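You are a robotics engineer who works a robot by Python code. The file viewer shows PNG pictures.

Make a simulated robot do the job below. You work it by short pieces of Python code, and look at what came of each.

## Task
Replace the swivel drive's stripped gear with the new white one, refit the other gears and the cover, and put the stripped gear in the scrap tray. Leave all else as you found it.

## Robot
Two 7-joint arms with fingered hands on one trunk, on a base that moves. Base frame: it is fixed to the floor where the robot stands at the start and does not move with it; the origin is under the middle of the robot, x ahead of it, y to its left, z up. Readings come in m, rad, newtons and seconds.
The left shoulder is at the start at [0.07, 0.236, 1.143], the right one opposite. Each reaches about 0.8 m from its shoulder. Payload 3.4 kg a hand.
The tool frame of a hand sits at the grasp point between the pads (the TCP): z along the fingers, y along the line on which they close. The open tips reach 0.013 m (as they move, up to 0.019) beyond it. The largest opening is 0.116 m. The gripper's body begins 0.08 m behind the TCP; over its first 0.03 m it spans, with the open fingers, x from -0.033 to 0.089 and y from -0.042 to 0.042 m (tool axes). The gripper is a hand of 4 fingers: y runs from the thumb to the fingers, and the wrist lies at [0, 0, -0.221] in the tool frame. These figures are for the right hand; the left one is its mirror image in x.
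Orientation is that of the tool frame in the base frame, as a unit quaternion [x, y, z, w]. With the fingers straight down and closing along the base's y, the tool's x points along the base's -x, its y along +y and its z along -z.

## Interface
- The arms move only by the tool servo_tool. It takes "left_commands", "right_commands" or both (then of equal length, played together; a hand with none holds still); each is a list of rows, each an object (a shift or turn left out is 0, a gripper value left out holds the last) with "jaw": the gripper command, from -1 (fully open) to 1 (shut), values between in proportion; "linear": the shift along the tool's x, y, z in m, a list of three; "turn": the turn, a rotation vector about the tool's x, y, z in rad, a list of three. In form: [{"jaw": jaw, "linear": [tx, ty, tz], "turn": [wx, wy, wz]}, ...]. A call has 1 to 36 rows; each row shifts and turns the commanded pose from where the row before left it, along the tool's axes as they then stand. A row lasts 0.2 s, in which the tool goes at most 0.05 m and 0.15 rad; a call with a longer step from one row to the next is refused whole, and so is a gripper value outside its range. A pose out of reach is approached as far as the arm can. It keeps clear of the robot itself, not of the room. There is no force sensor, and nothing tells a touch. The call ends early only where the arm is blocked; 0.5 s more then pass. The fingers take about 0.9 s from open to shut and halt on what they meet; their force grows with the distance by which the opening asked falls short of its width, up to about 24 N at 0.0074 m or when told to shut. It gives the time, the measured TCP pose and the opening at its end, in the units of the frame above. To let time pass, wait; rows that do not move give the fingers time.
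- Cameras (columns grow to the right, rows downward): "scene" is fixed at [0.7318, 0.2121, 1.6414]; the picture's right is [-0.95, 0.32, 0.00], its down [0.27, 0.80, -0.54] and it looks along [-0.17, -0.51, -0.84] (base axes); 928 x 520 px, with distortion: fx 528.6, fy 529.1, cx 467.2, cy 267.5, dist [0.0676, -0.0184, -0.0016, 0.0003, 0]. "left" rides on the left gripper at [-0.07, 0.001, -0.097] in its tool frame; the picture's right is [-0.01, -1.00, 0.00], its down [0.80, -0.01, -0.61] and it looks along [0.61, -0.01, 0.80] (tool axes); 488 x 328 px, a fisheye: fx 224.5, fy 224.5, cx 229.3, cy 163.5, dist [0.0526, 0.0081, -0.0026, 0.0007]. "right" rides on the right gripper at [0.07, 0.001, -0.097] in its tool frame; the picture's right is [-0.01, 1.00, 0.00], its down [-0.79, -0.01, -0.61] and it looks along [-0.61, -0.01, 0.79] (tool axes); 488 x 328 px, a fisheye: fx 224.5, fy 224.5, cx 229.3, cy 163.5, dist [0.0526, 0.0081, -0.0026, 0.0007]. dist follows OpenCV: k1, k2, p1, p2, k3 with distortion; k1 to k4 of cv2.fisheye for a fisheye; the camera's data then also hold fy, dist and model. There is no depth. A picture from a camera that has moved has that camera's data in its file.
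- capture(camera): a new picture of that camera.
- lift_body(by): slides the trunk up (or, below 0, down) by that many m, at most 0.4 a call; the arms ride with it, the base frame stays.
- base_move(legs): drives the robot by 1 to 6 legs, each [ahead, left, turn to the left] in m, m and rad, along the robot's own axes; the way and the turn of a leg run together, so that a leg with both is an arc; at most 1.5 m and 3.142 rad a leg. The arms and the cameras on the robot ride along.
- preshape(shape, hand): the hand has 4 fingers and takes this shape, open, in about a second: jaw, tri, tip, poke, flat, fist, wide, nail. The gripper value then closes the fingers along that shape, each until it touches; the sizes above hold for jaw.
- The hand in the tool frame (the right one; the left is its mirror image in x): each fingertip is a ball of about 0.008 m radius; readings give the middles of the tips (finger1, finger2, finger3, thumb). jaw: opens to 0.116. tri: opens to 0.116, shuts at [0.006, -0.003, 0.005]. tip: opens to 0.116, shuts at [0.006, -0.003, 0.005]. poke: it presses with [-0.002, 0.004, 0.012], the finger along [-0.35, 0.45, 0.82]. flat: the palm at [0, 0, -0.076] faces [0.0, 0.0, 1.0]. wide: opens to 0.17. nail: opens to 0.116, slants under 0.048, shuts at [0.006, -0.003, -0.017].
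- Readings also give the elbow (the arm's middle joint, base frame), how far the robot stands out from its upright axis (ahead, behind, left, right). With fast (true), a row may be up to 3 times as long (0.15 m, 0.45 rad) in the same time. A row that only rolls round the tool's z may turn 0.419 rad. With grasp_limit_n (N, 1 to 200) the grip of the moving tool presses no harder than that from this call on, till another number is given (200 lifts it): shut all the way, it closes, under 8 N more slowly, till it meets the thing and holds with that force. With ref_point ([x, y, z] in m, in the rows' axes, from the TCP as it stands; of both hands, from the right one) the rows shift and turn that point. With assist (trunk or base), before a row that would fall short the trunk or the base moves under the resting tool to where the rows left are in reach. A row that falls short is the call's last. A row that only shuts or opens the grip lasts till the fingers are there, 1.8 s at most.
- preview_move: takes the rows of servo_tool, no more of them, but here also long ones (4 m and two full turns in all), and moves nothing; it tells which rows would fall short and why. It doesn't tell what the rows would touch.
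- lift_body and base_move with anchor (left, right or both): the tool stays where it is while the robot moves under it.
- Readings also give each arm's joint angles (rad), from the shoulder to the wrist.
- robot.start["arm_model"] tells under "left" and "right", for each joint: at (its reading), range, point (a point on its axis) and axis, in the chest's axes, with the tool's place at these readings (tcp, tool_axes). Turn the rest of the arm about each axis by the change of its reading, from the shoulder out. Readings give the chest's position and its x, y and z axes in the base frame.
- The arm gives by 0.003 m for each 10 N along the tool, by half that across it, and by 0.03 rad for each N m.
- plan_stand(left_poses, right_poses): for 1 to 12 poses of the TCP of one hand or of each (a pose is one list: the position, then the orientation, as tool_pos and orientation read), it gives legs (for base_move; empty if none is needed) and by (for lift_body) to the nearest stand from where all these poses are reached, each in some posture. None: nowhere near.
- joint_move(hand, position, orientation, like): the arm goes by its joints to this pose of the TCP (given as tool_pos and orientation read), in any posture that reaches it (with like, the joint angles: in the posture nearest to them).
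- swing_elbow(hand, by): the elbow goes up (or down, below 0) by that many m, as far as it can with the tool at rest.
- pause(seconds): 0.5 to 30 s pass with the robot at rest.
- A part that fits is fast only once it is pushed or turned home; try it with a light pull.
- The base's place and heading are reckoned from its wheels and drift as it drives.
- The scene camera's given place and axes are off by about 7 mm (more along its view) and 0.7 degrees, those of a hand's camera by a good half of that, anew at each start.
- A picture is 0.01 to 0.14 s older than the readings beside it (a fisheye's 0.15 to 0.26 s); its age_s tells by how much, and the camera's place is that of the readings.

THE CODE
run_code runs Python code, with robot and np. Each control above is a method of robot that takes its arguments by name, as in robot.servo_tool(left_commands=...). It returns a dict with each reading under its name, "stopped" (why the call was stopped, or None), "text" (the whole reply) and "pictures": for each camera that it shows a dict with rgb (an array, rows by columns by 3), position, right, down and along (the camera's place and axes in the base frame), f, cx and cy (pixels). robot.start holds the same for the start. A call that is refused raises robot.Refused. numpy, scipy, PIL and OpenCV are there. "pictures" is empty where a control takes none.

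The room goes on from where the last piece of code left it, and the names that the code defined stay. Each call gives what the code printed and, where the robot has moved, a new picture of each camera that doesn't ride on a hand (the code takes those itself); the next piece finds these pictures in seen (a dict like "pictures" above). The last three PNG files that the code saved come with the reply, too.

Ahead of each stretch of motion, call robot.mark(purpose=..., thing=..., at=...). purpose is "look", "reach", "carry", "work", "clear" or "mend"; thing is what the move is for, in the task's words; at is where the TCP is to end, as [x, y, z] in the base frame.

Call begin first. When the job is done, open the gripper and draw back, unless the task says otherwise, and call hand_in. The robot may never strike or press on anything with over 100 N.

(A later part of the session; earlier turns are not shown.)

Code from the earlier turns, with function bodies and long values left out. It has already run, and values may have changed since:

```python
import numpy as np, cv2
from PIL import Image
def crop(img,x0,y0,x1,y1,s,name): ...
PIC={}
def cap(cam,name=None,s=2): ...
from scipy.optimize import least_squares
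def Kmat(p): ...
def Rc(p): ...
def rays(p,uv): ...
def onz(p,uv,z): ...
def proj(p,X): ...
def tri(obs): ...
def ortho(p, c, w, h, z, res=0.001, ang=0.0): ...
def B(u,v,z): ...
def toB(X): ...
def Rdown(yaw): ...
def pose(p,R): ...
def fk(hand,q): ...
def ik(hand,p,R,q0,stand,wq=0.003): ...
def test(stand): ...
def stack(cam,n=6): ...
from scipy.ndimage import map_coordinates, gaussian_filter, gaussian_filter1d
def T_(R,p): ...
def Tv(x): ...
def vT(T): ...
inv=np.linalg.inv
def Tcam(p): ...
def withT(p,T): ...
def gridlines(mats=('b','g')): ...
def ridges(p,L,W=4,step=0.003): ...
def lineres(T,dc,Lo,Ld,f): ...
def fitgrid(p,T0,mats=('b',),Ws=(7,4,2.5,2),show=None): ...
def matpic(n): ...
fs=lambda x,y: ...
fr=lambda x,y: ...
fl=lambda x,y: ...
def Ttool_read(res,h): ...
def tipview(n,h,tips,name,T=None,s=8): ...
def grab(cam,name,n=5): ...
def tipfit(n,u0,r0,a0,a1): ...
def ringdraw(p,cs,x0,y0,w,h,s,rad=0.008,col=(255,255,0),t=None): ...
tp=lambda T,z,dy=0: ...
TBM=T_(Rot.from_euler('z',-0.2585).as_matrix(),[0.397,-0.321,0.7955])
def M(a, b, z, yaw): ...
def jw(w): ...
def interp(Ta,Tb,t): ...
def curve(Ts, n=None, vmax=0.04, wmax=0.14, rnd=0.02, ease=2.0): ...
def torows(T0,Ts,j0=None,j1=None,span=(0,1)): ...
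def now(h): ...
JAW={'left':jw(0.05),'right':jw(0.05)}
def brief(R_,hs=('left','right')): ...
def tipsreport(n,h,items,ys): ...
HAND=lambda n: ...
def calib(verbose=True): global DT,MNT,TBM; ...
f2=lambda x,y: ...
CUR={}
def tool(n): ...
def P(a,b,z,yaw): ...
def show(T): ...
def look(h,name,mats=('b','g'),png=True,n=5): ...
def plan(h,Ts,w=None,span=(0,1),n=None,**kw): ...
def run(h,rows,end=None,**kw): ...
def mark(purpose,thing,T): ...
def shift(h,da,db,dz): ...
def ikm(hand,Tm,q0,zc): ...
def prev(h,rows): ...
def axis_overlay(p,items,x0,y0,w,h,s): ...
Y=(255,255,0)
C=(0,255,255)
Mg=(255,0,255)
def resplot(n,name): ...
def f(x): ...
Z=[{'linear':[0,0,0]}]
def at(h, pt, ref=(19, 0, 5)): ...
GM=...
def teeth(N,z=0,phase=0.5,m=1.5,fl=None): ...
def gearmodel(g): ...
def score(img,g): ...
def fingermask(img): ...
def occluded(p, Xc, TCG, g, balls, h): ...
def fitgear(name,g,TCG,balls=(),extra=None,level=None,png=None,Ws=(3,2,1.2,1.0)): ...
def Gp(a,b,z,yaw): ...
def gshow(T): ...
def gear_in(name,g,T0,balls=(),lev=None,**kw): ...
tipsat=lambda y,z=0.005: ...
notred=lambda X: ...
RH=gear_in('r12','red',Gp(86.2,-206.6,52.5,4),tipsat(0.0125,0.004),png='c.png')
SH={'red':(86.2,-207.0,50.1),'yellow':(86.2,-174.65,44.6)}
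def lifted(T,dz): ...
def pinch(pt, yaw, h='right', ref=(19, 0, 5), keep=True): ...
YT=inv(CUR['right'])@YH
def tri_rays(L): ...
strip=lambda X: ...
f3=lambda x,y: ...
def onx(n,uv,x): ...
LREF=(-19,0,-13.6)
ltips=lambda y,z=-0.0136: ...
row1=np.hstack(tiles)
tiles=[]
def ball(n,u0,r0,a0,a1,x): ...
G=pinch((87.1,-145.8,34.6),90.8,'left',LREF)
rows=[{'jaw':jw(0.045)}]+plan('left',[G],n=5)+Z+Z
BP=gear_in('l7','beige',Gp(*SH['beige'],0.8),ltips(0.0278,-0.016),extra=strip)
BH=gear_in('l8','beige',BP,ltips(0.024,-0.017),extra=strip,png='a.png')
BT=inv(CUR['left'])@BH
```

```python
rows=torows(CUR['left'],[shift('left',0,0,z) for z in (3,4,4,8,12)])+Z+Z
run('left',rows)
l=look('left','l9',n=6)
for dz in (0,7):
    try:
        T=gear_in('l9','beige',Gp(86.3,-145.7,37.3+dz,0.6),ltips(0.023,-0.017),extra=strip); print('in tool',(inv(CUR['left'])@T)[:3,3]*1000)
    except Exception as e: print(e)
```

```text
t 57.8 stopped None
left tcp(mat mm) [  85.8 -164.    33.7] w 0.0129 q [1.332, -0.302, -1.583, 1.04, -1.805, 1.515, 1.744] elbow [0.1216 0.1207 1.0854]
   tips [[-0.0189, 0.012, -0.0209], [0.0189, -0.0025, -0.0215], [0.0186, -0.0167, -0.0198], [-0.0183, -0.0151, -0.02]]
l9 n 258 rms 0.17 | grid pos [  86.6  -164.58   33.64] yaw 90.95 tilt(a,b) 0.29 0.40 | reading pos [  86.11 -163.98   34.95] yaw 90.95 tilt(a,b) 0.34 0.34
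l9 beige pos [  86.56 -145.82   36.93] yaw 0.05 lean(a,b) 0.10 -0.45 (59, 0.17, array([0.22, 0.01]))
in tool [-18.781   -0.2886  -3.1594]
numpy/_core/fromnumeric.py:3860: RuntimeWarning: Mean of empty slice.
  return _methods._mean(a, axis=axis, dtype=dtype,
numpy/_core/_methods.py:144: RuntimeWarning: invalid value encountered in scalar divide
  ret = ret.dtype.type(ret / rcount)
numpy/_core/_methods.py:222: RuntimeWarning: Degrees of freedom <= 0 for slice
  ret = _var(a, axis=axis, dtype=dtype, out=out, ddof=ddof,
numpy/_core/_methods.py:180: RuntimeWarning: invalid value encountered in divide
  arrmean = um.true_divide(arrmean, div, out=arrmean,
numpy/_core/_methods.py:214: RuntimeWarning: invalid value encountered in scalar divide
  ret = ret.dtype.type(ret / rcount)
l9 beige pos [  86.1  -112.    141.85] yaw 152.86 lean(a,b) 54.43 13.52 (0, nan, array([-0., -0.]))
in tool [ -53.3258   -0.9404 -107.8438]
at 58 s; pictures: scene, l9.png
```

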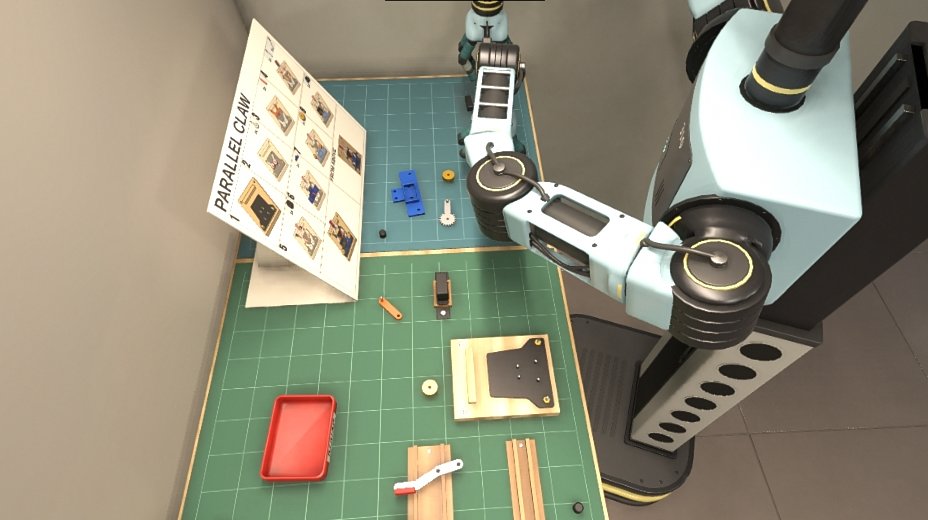

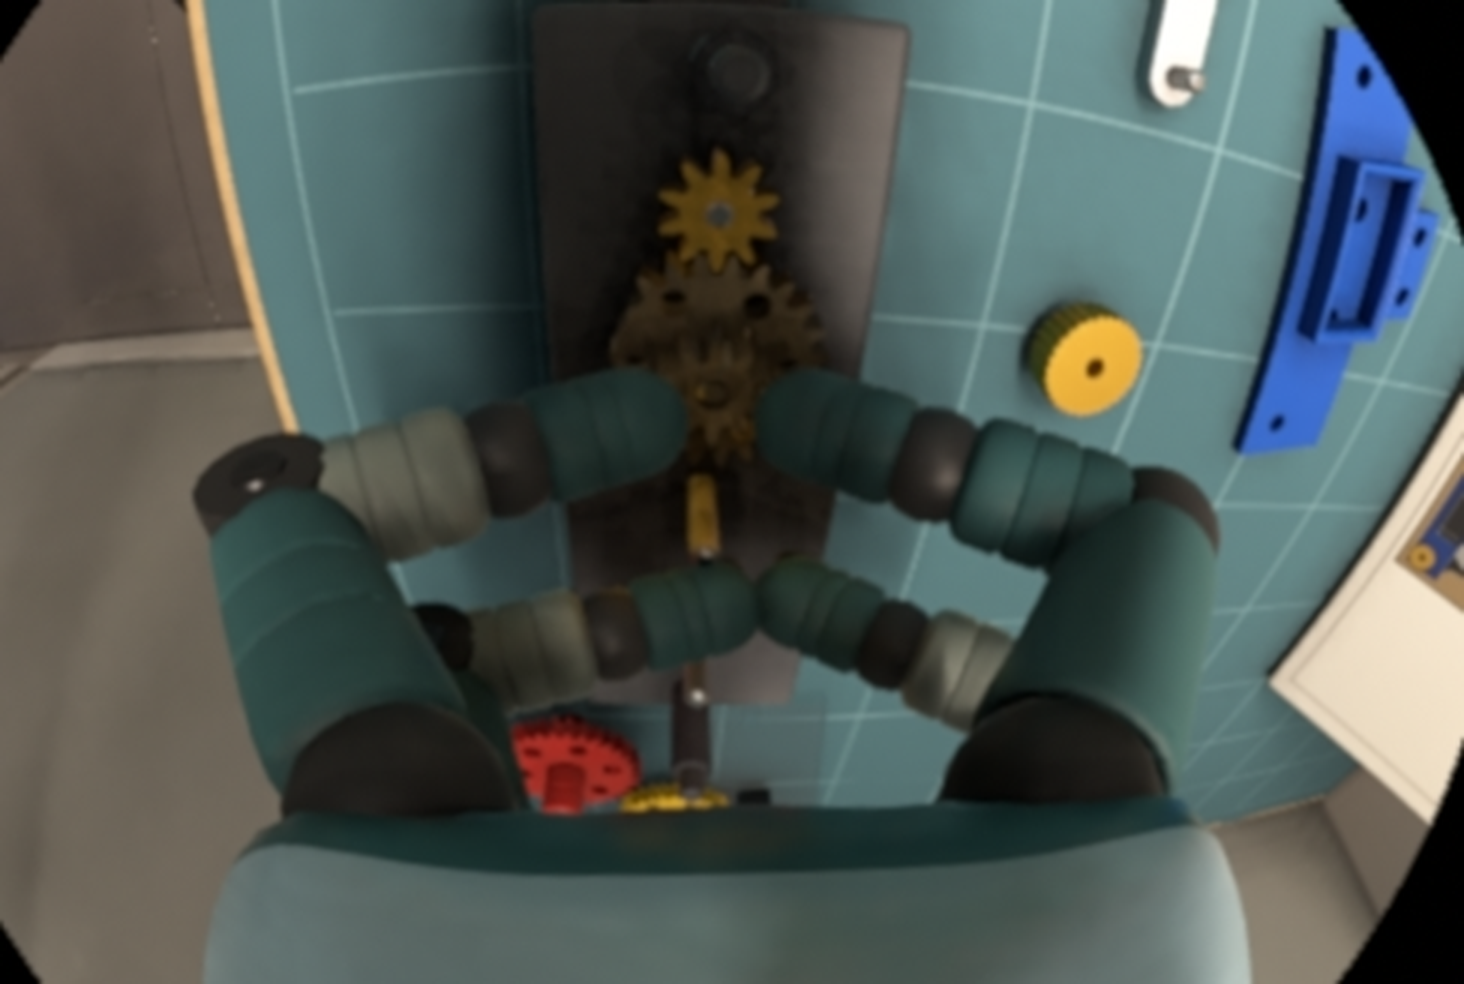

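```python
def on_axis(n,uv,ab):
    p=matpic(n); dv=rays(p,[uv])[0]; o=p['position']; t=((np.array(ab)/1000-o[:2])@dv[:2])/(dv[:2]@dv[:2]); return np.round((o+t*dv)*1000,2)
def pin_overlay(n,TG,zs,s_=12,half=42,N=10):
    p=matpic(n); c=proj(p,TG[:3,3]).astype(int); x0,y0=c[0]-half,max(0,c[1]-half)
    im=cv2.resize(p['rgb'][y0:y0+2*half,x0:x0+2*half],None,fx=s_,fy=s_,interpolation=cv2.INTER_CUBIC).astype(float); im=np.clip(255*(im/np.percentile(im,99))**0.8,0,255).astype(np.uint8)
    for z,col in zs:
        an=np.pi/2+np.arange(N)*2*np.pi/N; X=np.c_[9*np.cos(an),9*np.sin(an),np.full(N,z)]; an=np.linspace(0,2*np.pi,24); X=np.r_[X,np.c_[2.8*np.cos(an),2.8*np.sin(an),np.full(24,z)]]/1000
        for q in proj(p,X@TG[:3,:3].T+TG[:3,3]): cv2.circle(im,(int((q[0]-x0+.5)*s_),int((q[1]-y0+.5)*s_)),2,col,-1)
    return im
a=pin_overlay('l8',Gp(86.08,-145.6,37.33,0.55),[(0,C),(7,Y),(9,Mg)],s_=9,half=44)
b=pin_overlay('r18',Gp(86.25,-174.5,44.88,-3.89),[(0,C),(7,Y),(9,Mg)],s_=9,half=44)
c=pin_overlay('l4',Gp(86.57,-145.78,36.94,2.9),[(0,C),(7,Y),(9,Mg)],s_=9,half=44)
e=pin_overlay('r17',Gp(86.5,-145.9,37.3,2.9),[(0,C),(7,Y),(9,Mg)],s_=9,half=44)
Image.fromarray(np.vstack([np.hstack([a,b]),np.hstack([c,e])])).save('a.png')
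```

```text
at 58 s; pictures: a.png
```

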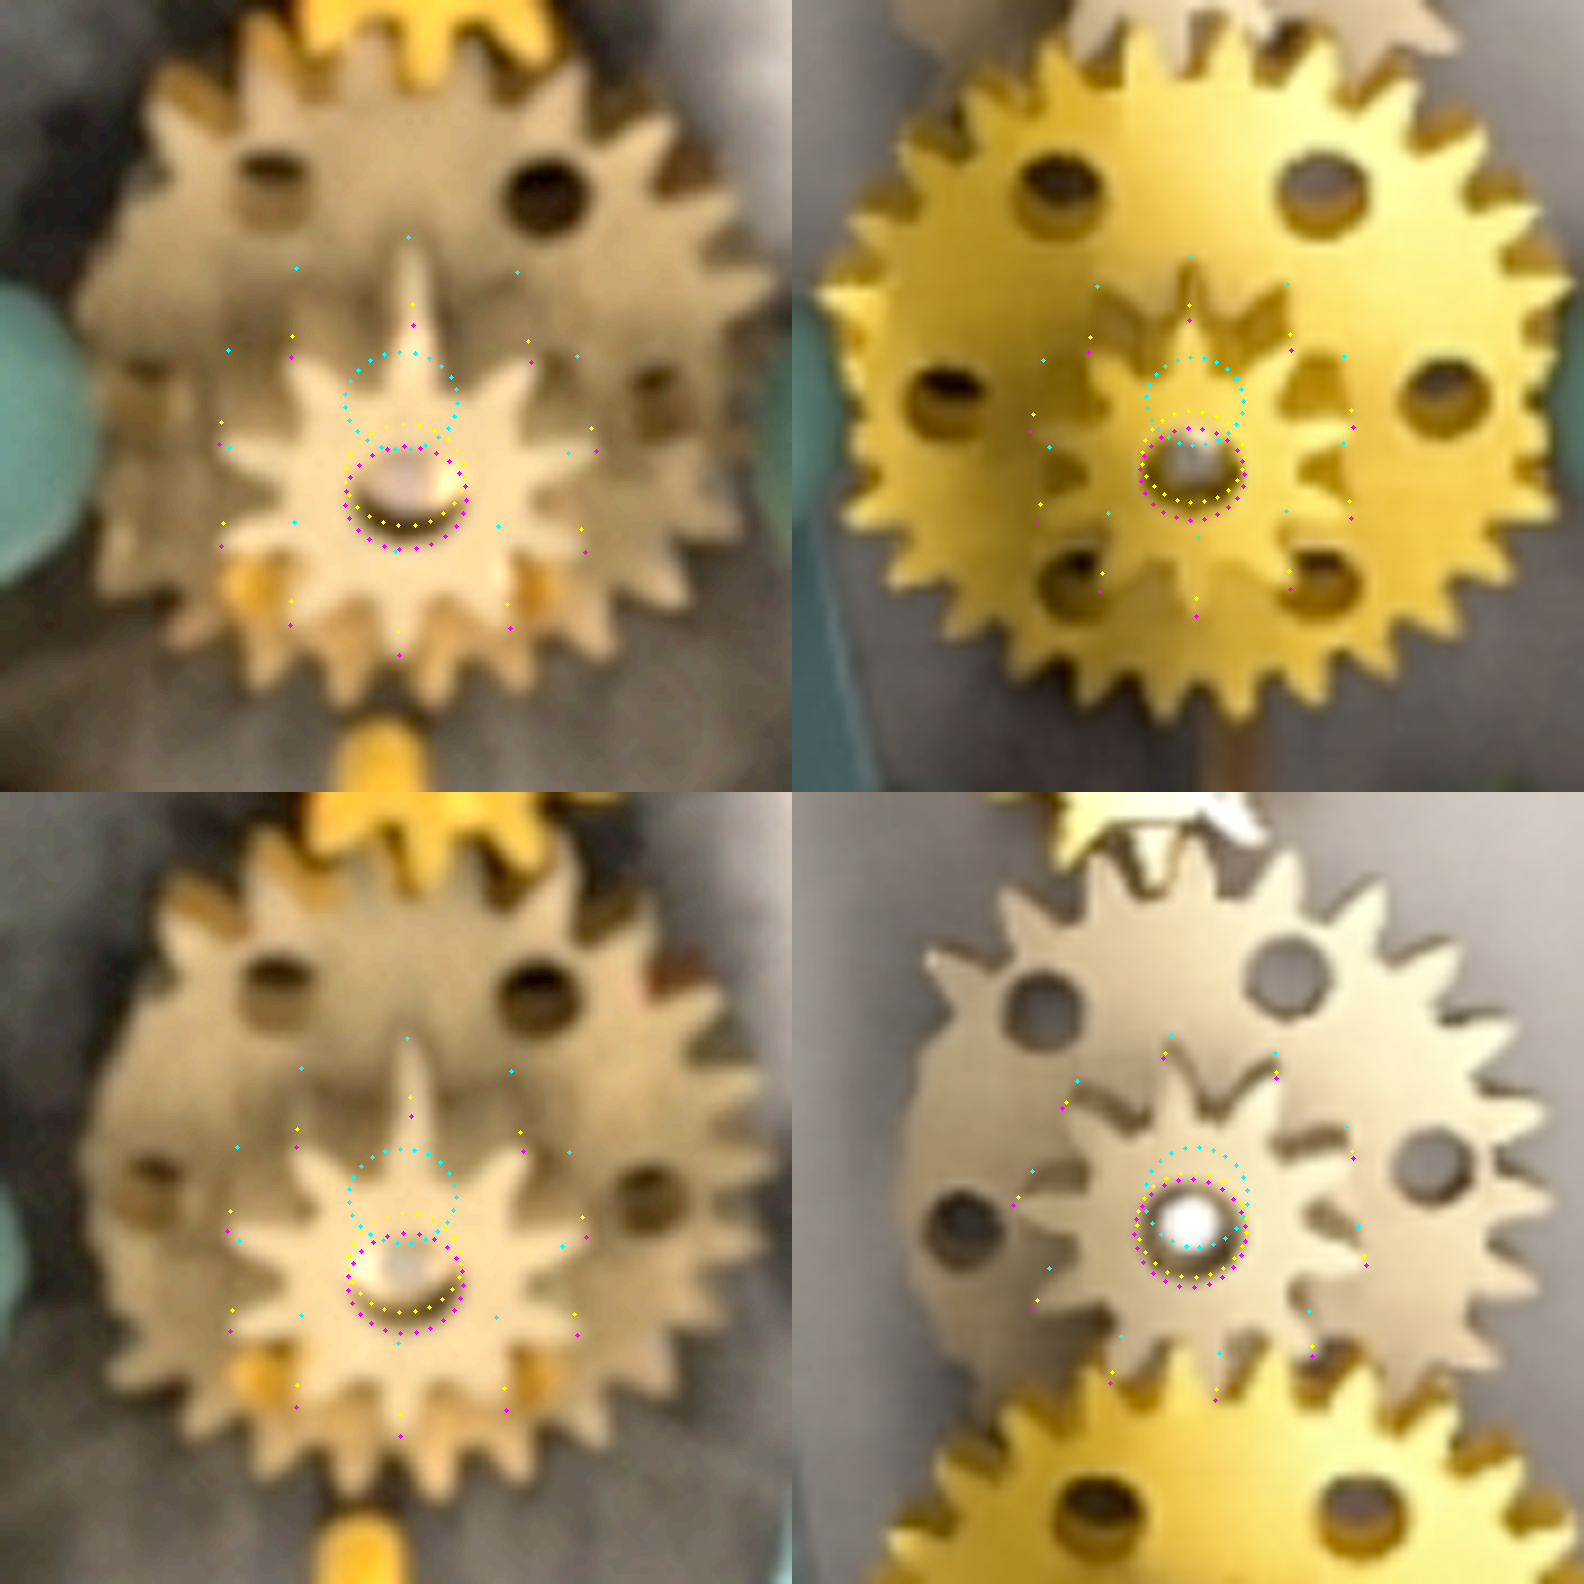

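```python
def reg(n0,n1,box):
    x0,y0,x1,y1=box; A=PIC[n0]['rgb'].astype(np.float32).mean(2); Bm=PIC[n1]['rgb'].astype(np.float32).mean(2)
    hp=lambda I:I-gaussian_filter(I,3)
    A=hp(A);Bm=hp(Bm); yy,xx=np.mgrid[y0:y1,x0:x1]; a=A[y0:y1,x0:x1].ravel(); a=(a-a.mean())/a.std()
    def f(t):
        b=map_coordinates(Bm,[yy+t[1],xx+t[0]],order=3).ravel(); return (b-b.mean())/b.std()-a
    o=least_squares(f,[0.,0.],diff_step=0.05,x_scale=1) if False else least_squares(f,[0.01,0.01],jac='3-point')
    return np.round(o.x,2)
for n in ('r13','r14','r15'):
    print(n,'thumb',reg('r12',n,(176,116,204,134)),'finger1',reg('r12',n,(254,116,282,134)),'thumb mid',reg('r12',n,(140,132,170,152)),'f1 mid',reg('r12',n,(288,132,318,152)))
for n in ('r19','r20'):
    print(n,'thumb',reg('r18',n,(150,117,178,135)),'finger1',reg('r18',n,(282,117,308,135)))
tiles=[cv2.resize(PIC[n]['rgb'][60:160,160:300],None,fx=5,fy=5,interpolation=cv2.INTER_CUBIC) for n in ('r12','r13','r14','r15')]
for t in tiles: t[215,:]=(255,255,0); t[:,350]=(255,255,0)
Image.fromarray(np.vstack([np.hstack(tiles[:2]),np.hstack(tiles[2:])])).save('a.png')
```

```text
r13 thumb [-0.15 -0.31] finger1 [0.16 0.08] thumb mid [ 0.01 -0.12] f1 mid [0.11 0.14]
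r14 thumb [-0.26  0.79] finger1 [0.77 0.7 ] thumb mid [-0.75  0.99] f1 mid [2.41 0.43]
r15 thumb [0.28 0.38] finger1 [0.22 0.44] thumb mid [0.16 0.54] f1 mid [1.21 0.26]
r19 thumb [ 0.13 -0.75] finger1 [ 1.86 -0.45]
r20 thumb [ 1.59 -0.8 ] finger1 [ 0.22 -0.45]
at 58 s; pictures: a.png
```

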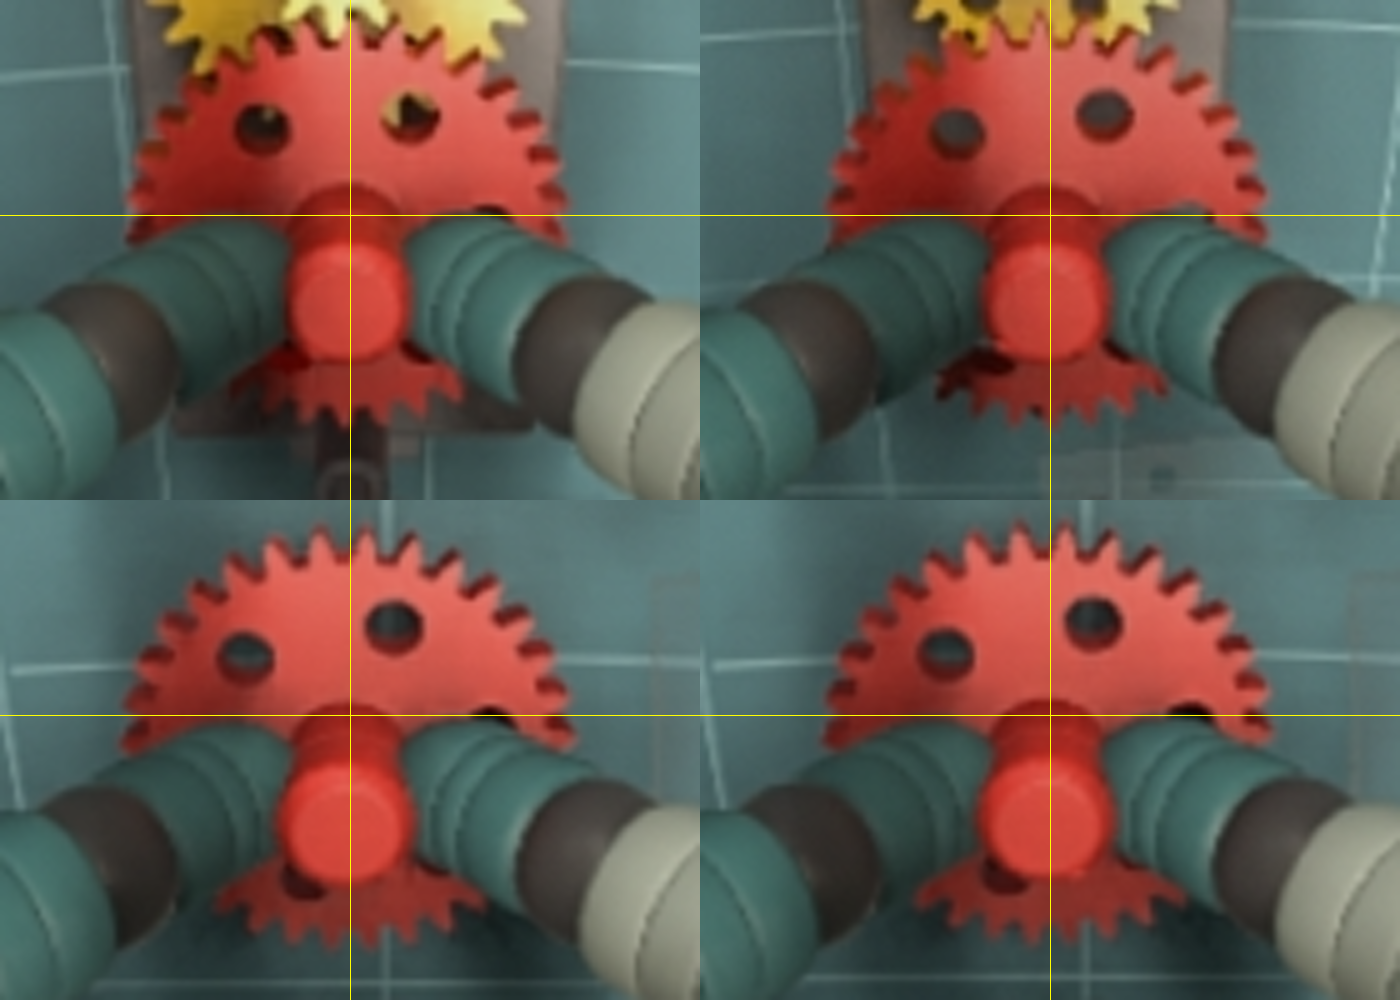

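```python
G=pinch((86.4,-145.75,50.0),90.1,'left',(-19,0,4.7)); print(show(G))
robot.mark(purpose='mend',thing='stripped gear',at=list(map(float,(TBM@lifted(G,-3))[:3,3])))
run('left',plan('left',[lifted(G,16)],w=0.05,n=4))
R_=robot.preshape(shape='jaw',hand='left'); JAW['left']=-1
rows=[{'jaw':jw(0.027)}]+plan('left',[G],n=3)+Z+Z+Z
if prev('left',rows): run('left',rows)
l=look('left','l10',n=6)
jt=lambda y,z=0.0045:[(-0.019,y,z),(-0.019,-y,z),(0.019,y,z),(0.019,-y,z)]
GM['beige']['ih']=9; GM['yellow']['ih']=9
BP=gear_in('l10','beige',Gp(*SH['beige'],0.1),jt(0.0215),extra=strip); print('in tool',(inv(CUR['left'])@BP)[:3,3]*1000)
```

```text
pos [  86.41 -164.78   54.57] yaw 90.10 tilt(a,b) 0.30 0.39
t 59.6 stopped None
left tcp(mat mm) [  86.2 -163.    69.8] w 0.0497 q [1.393, -0.284, -1.534, 1.093, -1.77, 1.573, 1.745] elbow [0.1256 0.1171 1.0998]
   tips [[-0.0192, 0.0302, -0.0116], [0.0194, 0.0295, -0.0126], [0.0192, -0.0305, -0.0118], [-0.0198, -0.0299, -0.0114]]
preview: every row is in reach
t 63.4 stopped None
left tcp(mat mm) [  85.5 -164.3   53.3] w 0.0264 q [1.367, -0.29, -1.559, 1.073, -1.785, 1.543, 1.737] elbow [0.1277 0.1181 1.0916]
   tips [[-0.0187, 0.0214, 0.0038], [0.0193, 0.0215, 0.0046], [0.0179, -0.0217, 0.0047], [-0.0179, -0.022, 0.0043]]
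l10 n 306 rms 0.16 | grid pos [  87.63 -164.25   53.8 ] yaw 89.78 tilt(a,b) 0.41 0.12 | reading pos [  86.89 -163.98   53.77] yaw 89.80 tilt(a,b) 0.37 0.07
l10 beige pos [  86.16 -145.68   36.92] yaw 0.41 lean(a,b) 0.88 -0.58 (92, 0.25, array([0.3 , 0.08]))
in tool [-18.5207   1.6619  16.9164]
at 63 s; pictures: scene, l10.png
```

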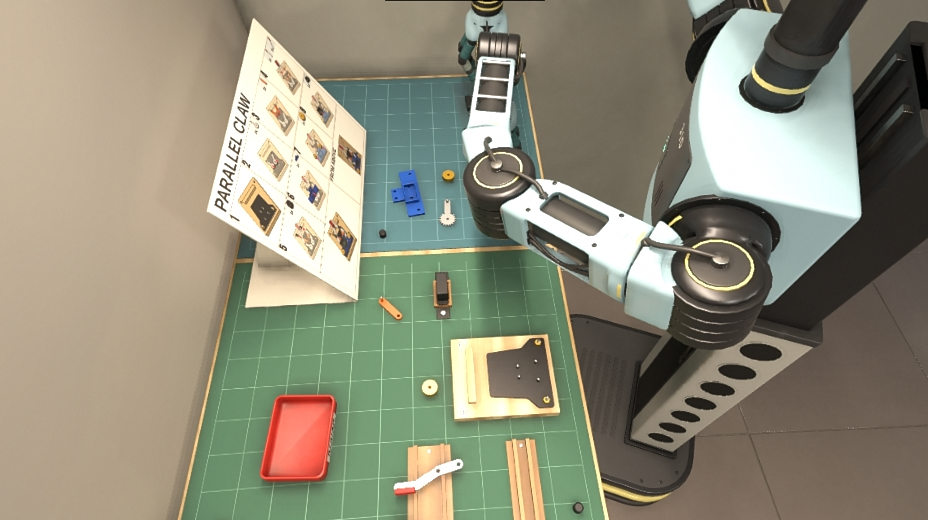

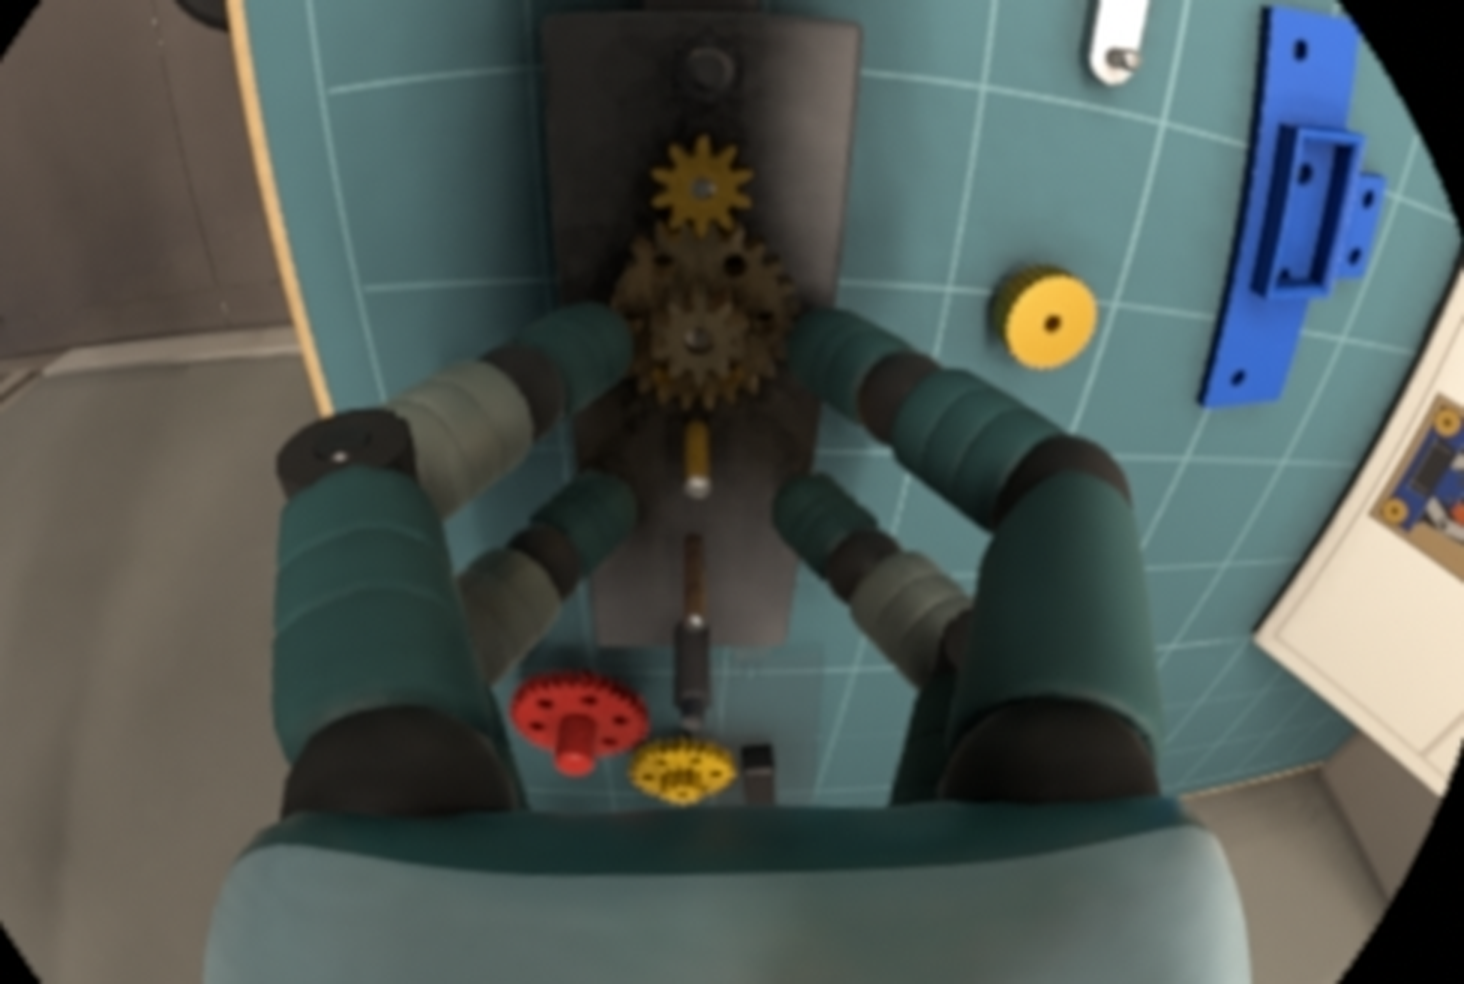

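```python
rows=torows(CUR['left'],[shift('left',-1.5,-0.5,-1.8)])+Z+[{'jaw':1.0}]
run('left',rows,grasp_limit_n=5)
l=look('left','l11',n=6,png=False)
BH=gear_in('l11','beige',BP,jt(0.0145),extra=strip); print('in tool',(inv(CUR['left'])@BH)[:3,3]*1000)
run('left',torows(CUR['left'],[shift('left',0,0,-2),shift('left',0,0,-4)])+Z+Z)
l=look('left','l12',n=6)
BH=gear_in('l12','beige',BP,jt(0.0145),extra=strip,png='a.png'); BT=inv(CUR['left'])@BH; print('in tool',BT[:3,3]*1000)
```

```text
t 65.3 stopped None
left tcp(mat mm) [  84.3 -164.6   51.7] w 0.0088 q [1.365, -0.291, -1.56, 1.072, -1.787, 1.541, 1.74] elbow [0.1277 0.1181 1.0916]
   tips [[-0.0192, 0.0136, 0.0053], [0.0191, 0.0067, 0.0041], [0.0183, -0.006, 0.0045], [-0.0176, -0.0159, 0.0057]]
l11 n 295 rms 0.17 | grid pos [  85.91 -164.92   51.85] yaw 89.74 tilt(a,b) 0.35 0.07 | reading pos [  85.63 -164.77   52.13] yaw 89.76 tilt(a,b) 0.38 0.10
l11 beige pos [  86.5  -145.56   37.77] yaw -0.26 lean(a,b) -0.70 -0.74 (64, 0.17, array([ 0.38, -0.04]))
in tool [-19.3458  -0.4192  14.1143]
t 66.3 stopped None
left tcp(mat mm) [  83.9 -164.1   51.2] w 0.0095 q [1.361, -0.3, -1.564, 1.059, -1.787, 1.541, 1.735] elbow [0.1222 0.1161 1.0936]
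   tips [[-0.0192, 0.0136, 0.0053], [0.0187, 0.0076, 0.0028], [0.0183, -0.006, 0.0045], [-0.0175, -0.0154, 0.0038]]
l12 n 303 rms 0.15 | grid pos [  85.23 -165.06   51.09] yaw 89.72 tilt(a,b) 0.39 0.16 | reading pos [  84.35 -164.41   51.95] yaw 89.72 tilt(a,b) 0.34 0.25
l12 beige pos [  86.35 -145.7    37.53] yaw -0.39 lean(a,b) -2.09 -0.26 (73, 0.22, array([0.46, 0.02]))
in tool [-19.3206  -0.9314  13.6196]
at 66 s; pictures: scene, l12.png, a.png
```

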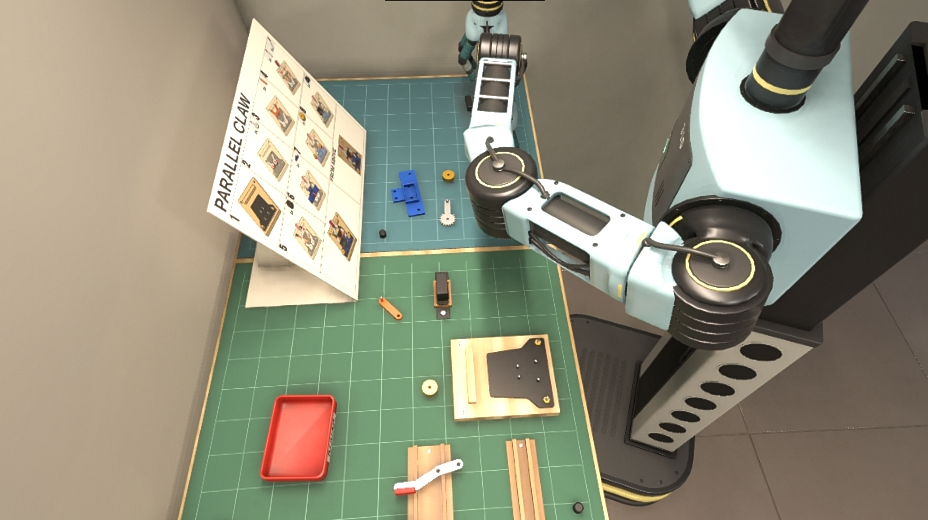

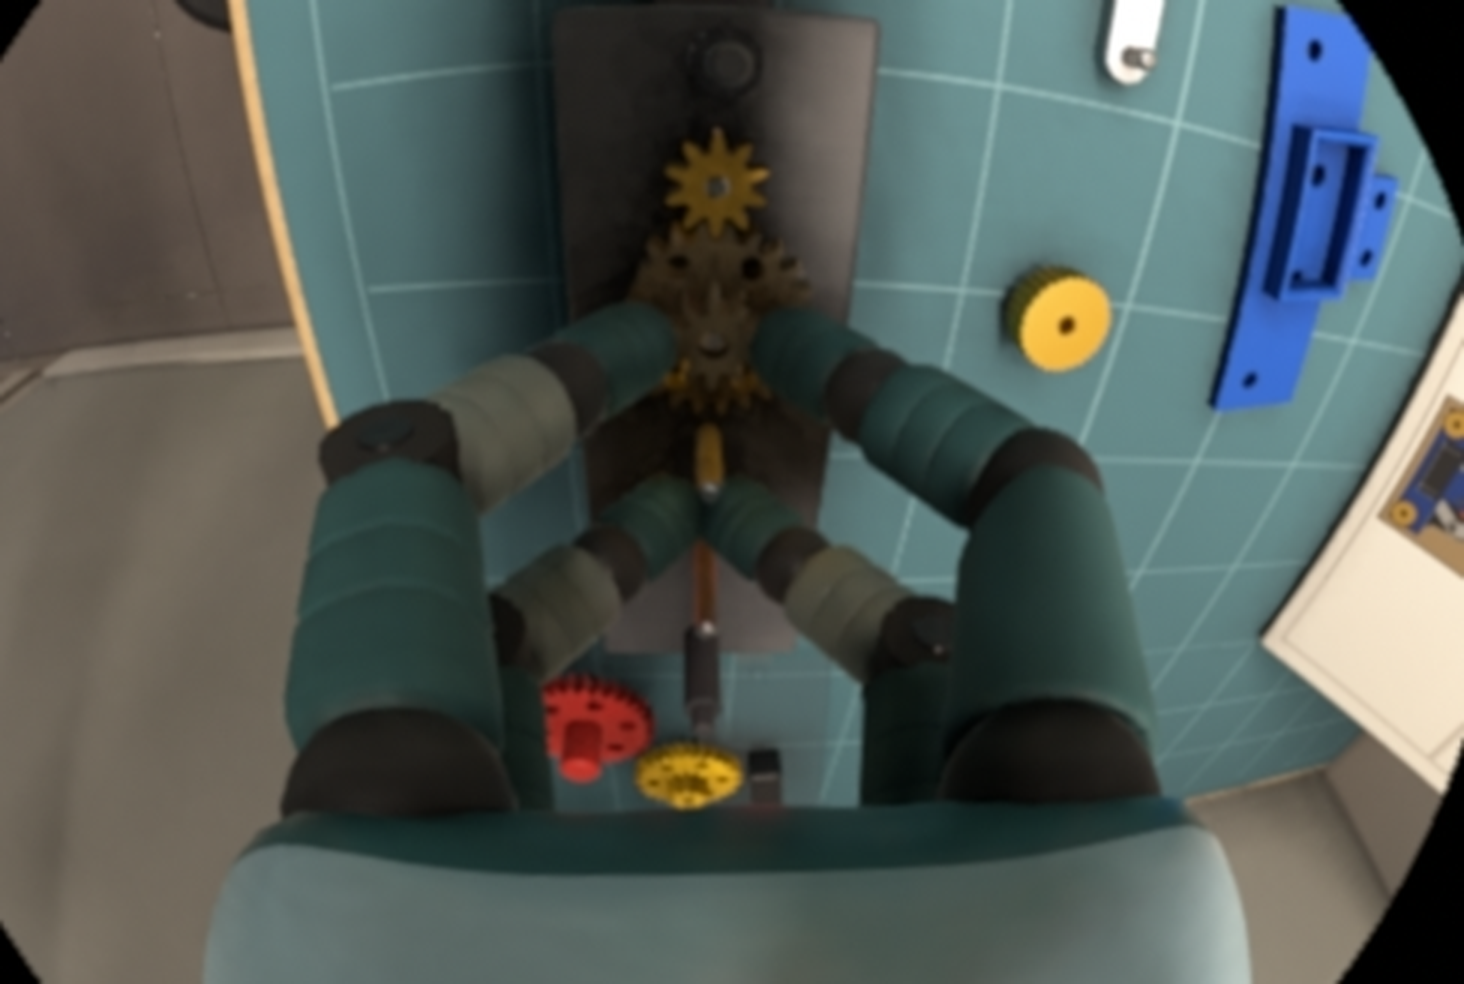

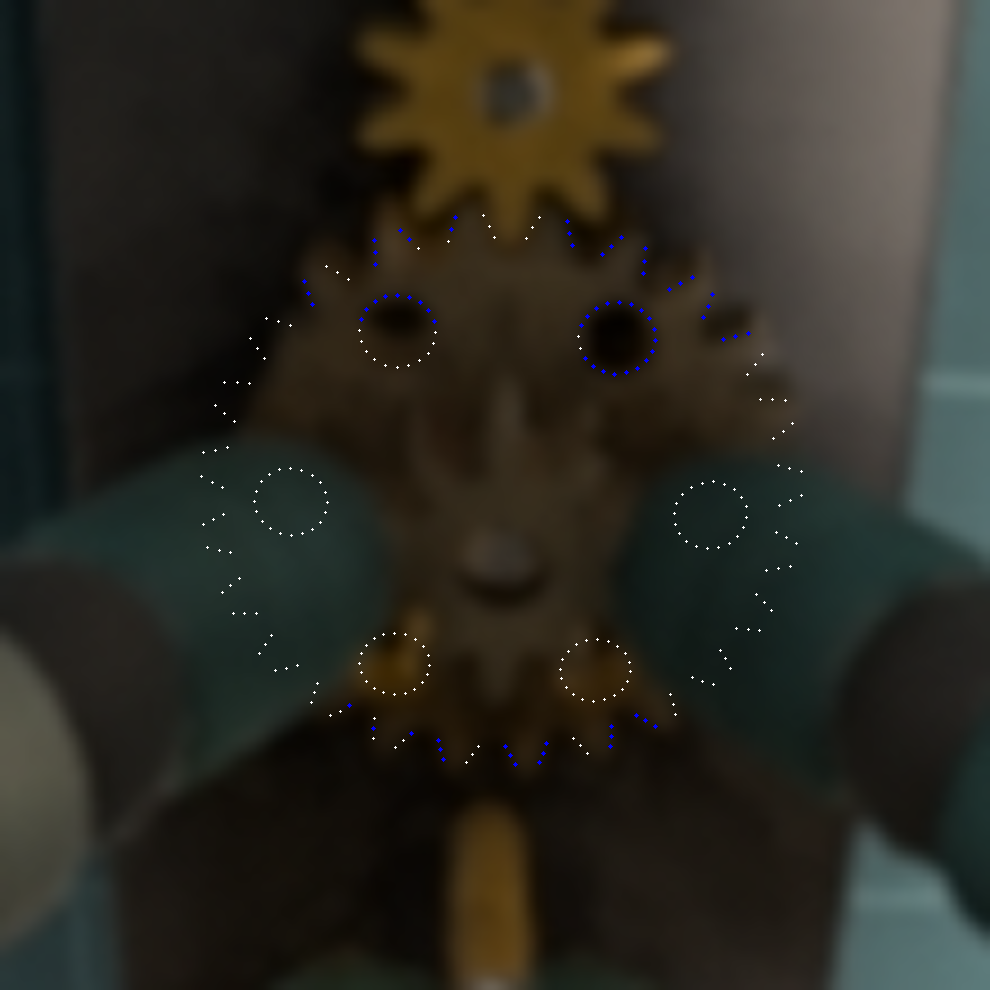

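```python
mark('carry','stripped gear',P(80,76,21,90))
run('left',torows(CUR['left'],[shift('left',0.4,0,z) for z in (3,7,11,13)])+Z+Z+Z)
l=look('left','l13',n=6)
try:
    BH=gear_in('l13','beige',CUR['left']@BT,jt(0.0145),extra=strip,png='a.png'); print('in tool',(inv(CUR['left'])@BH)[:3,3]*1000)
except Exception as e: print(e)
```

```text
t 68.3 stopped None
left tcp(mat mm) [  84.1 -165.    60.5] w 0.0 q [1.381, -0.293, -1.548, 1.075, -1.777, 1.555, 1.742] elbow [0.1243 0.1156 1.0979]
   tips [[-0.0184, 0.0036, 0.0043], [0.0189, 0.0053, 0.0047], [0.0187, -0.0056, 0.0059], [-0.018, -0.0083, 0.0038]]
l13 n 313 rms 0.17 | grid pos [  85.82 -165.77   60.91] yaw 89.76 tilt(a,b) 0.38 0.14 | reading pos [  85.21 -166.84   60.42] yaw 89.74 tilt(a,b) 0.43 0.11
l13 beige pos [  87.38 -116.19  116.67] yaw -0.49 lean(a,b) 14.26 -25.70 (8, 0.08, array([-0.81, -0.1 ]))
in tool [-49.7153  -1.7262 -55.6267]
at 68 s; pictures: scene, l13.png, a.png
```

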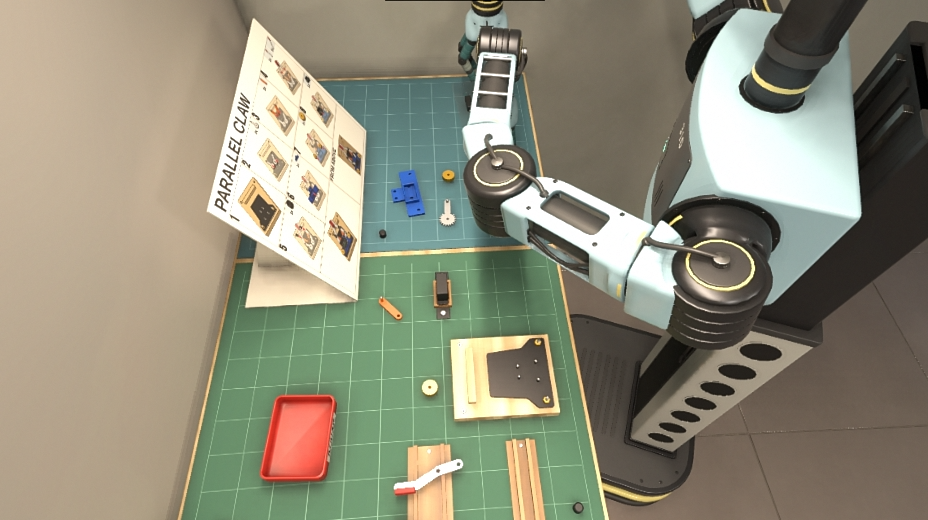

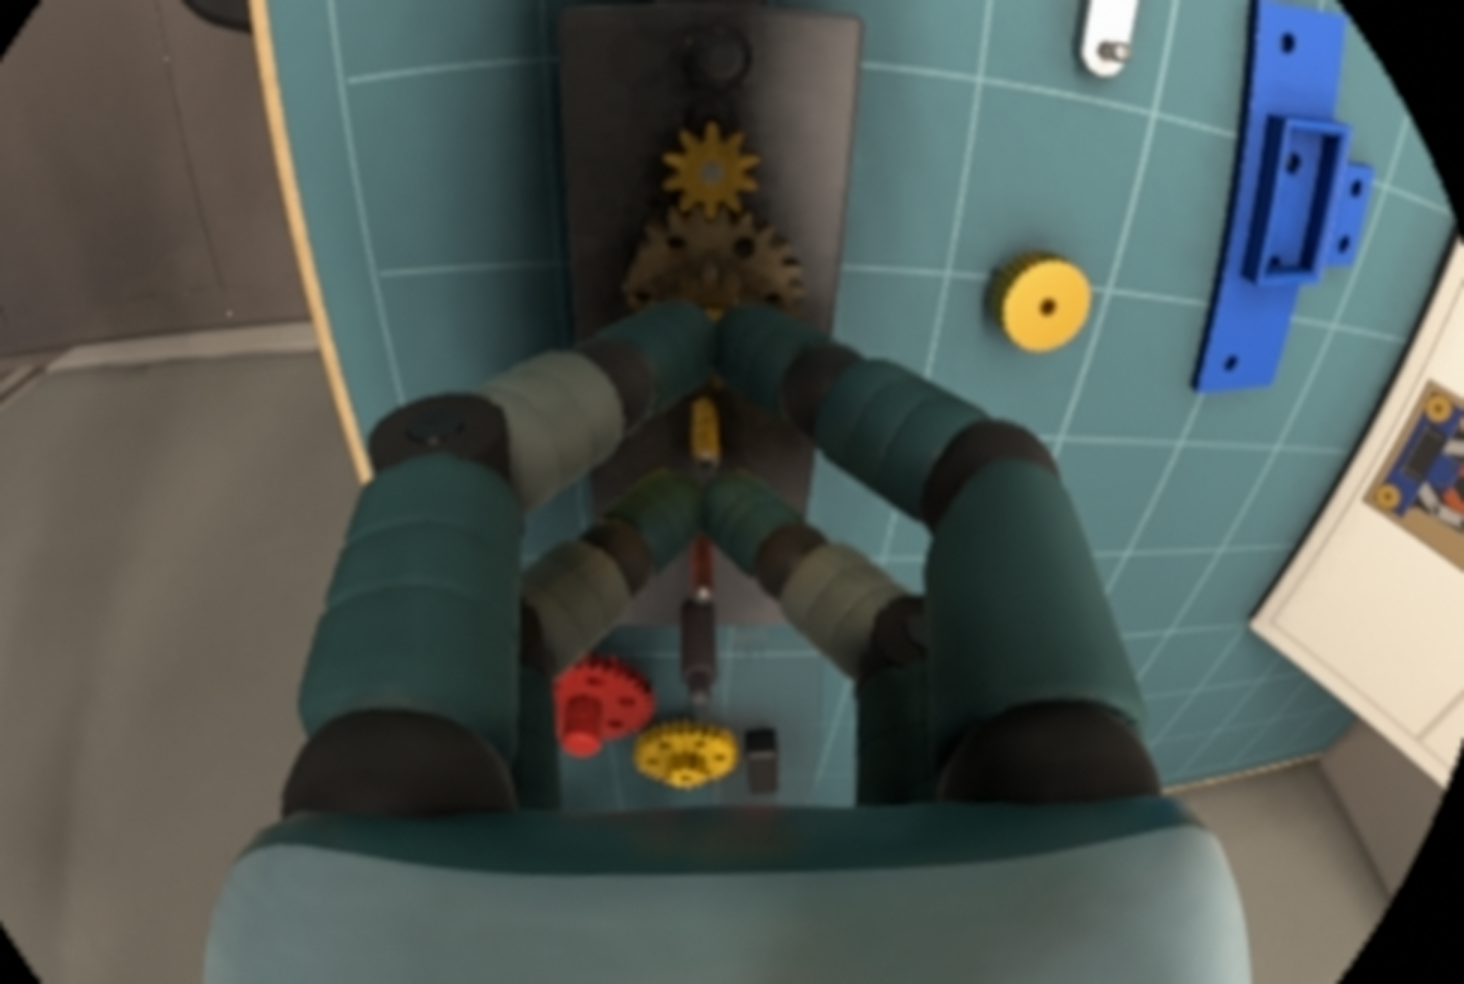

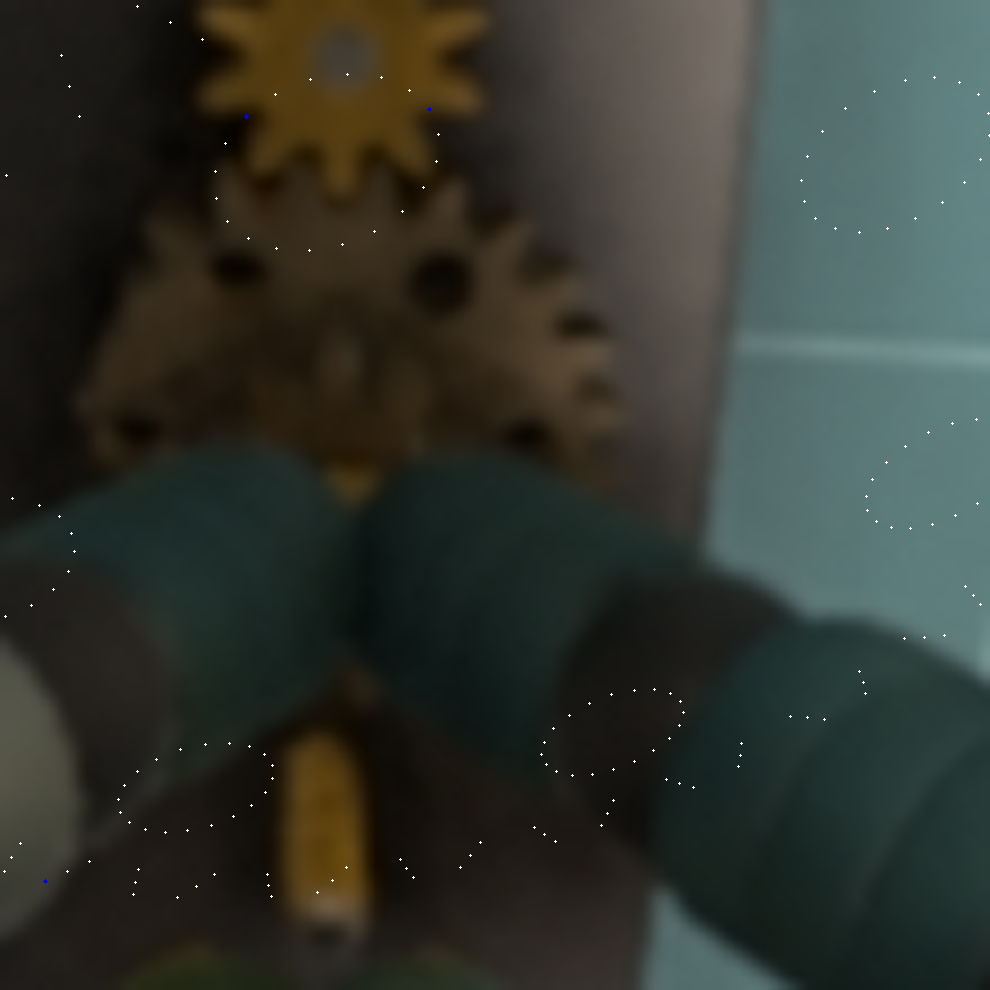

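```python
G=pinch((86.35,-145.7,46.9),89.8,'left',(-19,0,4.6)); print(show(G))
robot.mark(purpose='mend',thing='stripped gear',at=list(map(float,(TBM@G)[:3,3])))
rows=[{'jaw':jw(0.021)}]+plan('left',[G],n=2)+Z+Z
run('left',rows)
l=look('left','l14',n=6)
BP=gear_in('l14','beige',Gp(*SH['beige'],0.0),jt(0.0185),extra=strip,lev=0.3); print('in tool',(inv(CUR['left'])@BP)[:3,3]*1000)
```

```text
pos [  86.25 -164.71   51.45] yaw 89.80 tilt(a,b) 0.38 0.14
t 70.1 stopped None
left tcp(mat mm) [  86.3 -163.4   51.3] w 0.0203 q [1.365, -0.29, -1.562, 1.073, -1.785, 1.539, 1.738] elbow [0.1238 0.1187 1.0954]
   tips [[-0.0192, 0.0195, 0.0054], [0.0194, 0.0182, 0.0051], [0.0196, -0.0175, 0.0051], [-0.0177, -0.019, 0.005]]
l14 n 293 rms 0.16 | grid pos [  86.73 -164.74   52.4 ] yaw 89.77 tilt(a,b) 0.35 0.03 | reading pos [  86.27 -164.69   52.9 ] yaw 89.82 tilt(a,b) 0.41 0.13
l14 beige pos [  86.5  -145.87   36.79] yaw 0.23 lean(a,b) -0.27 -0.18 (72, 0.22, array([0.29, 0.03]))
in tool [-18.8573   0.4036  15.6207]
at 70 s; pictures: scene, l14.png
```

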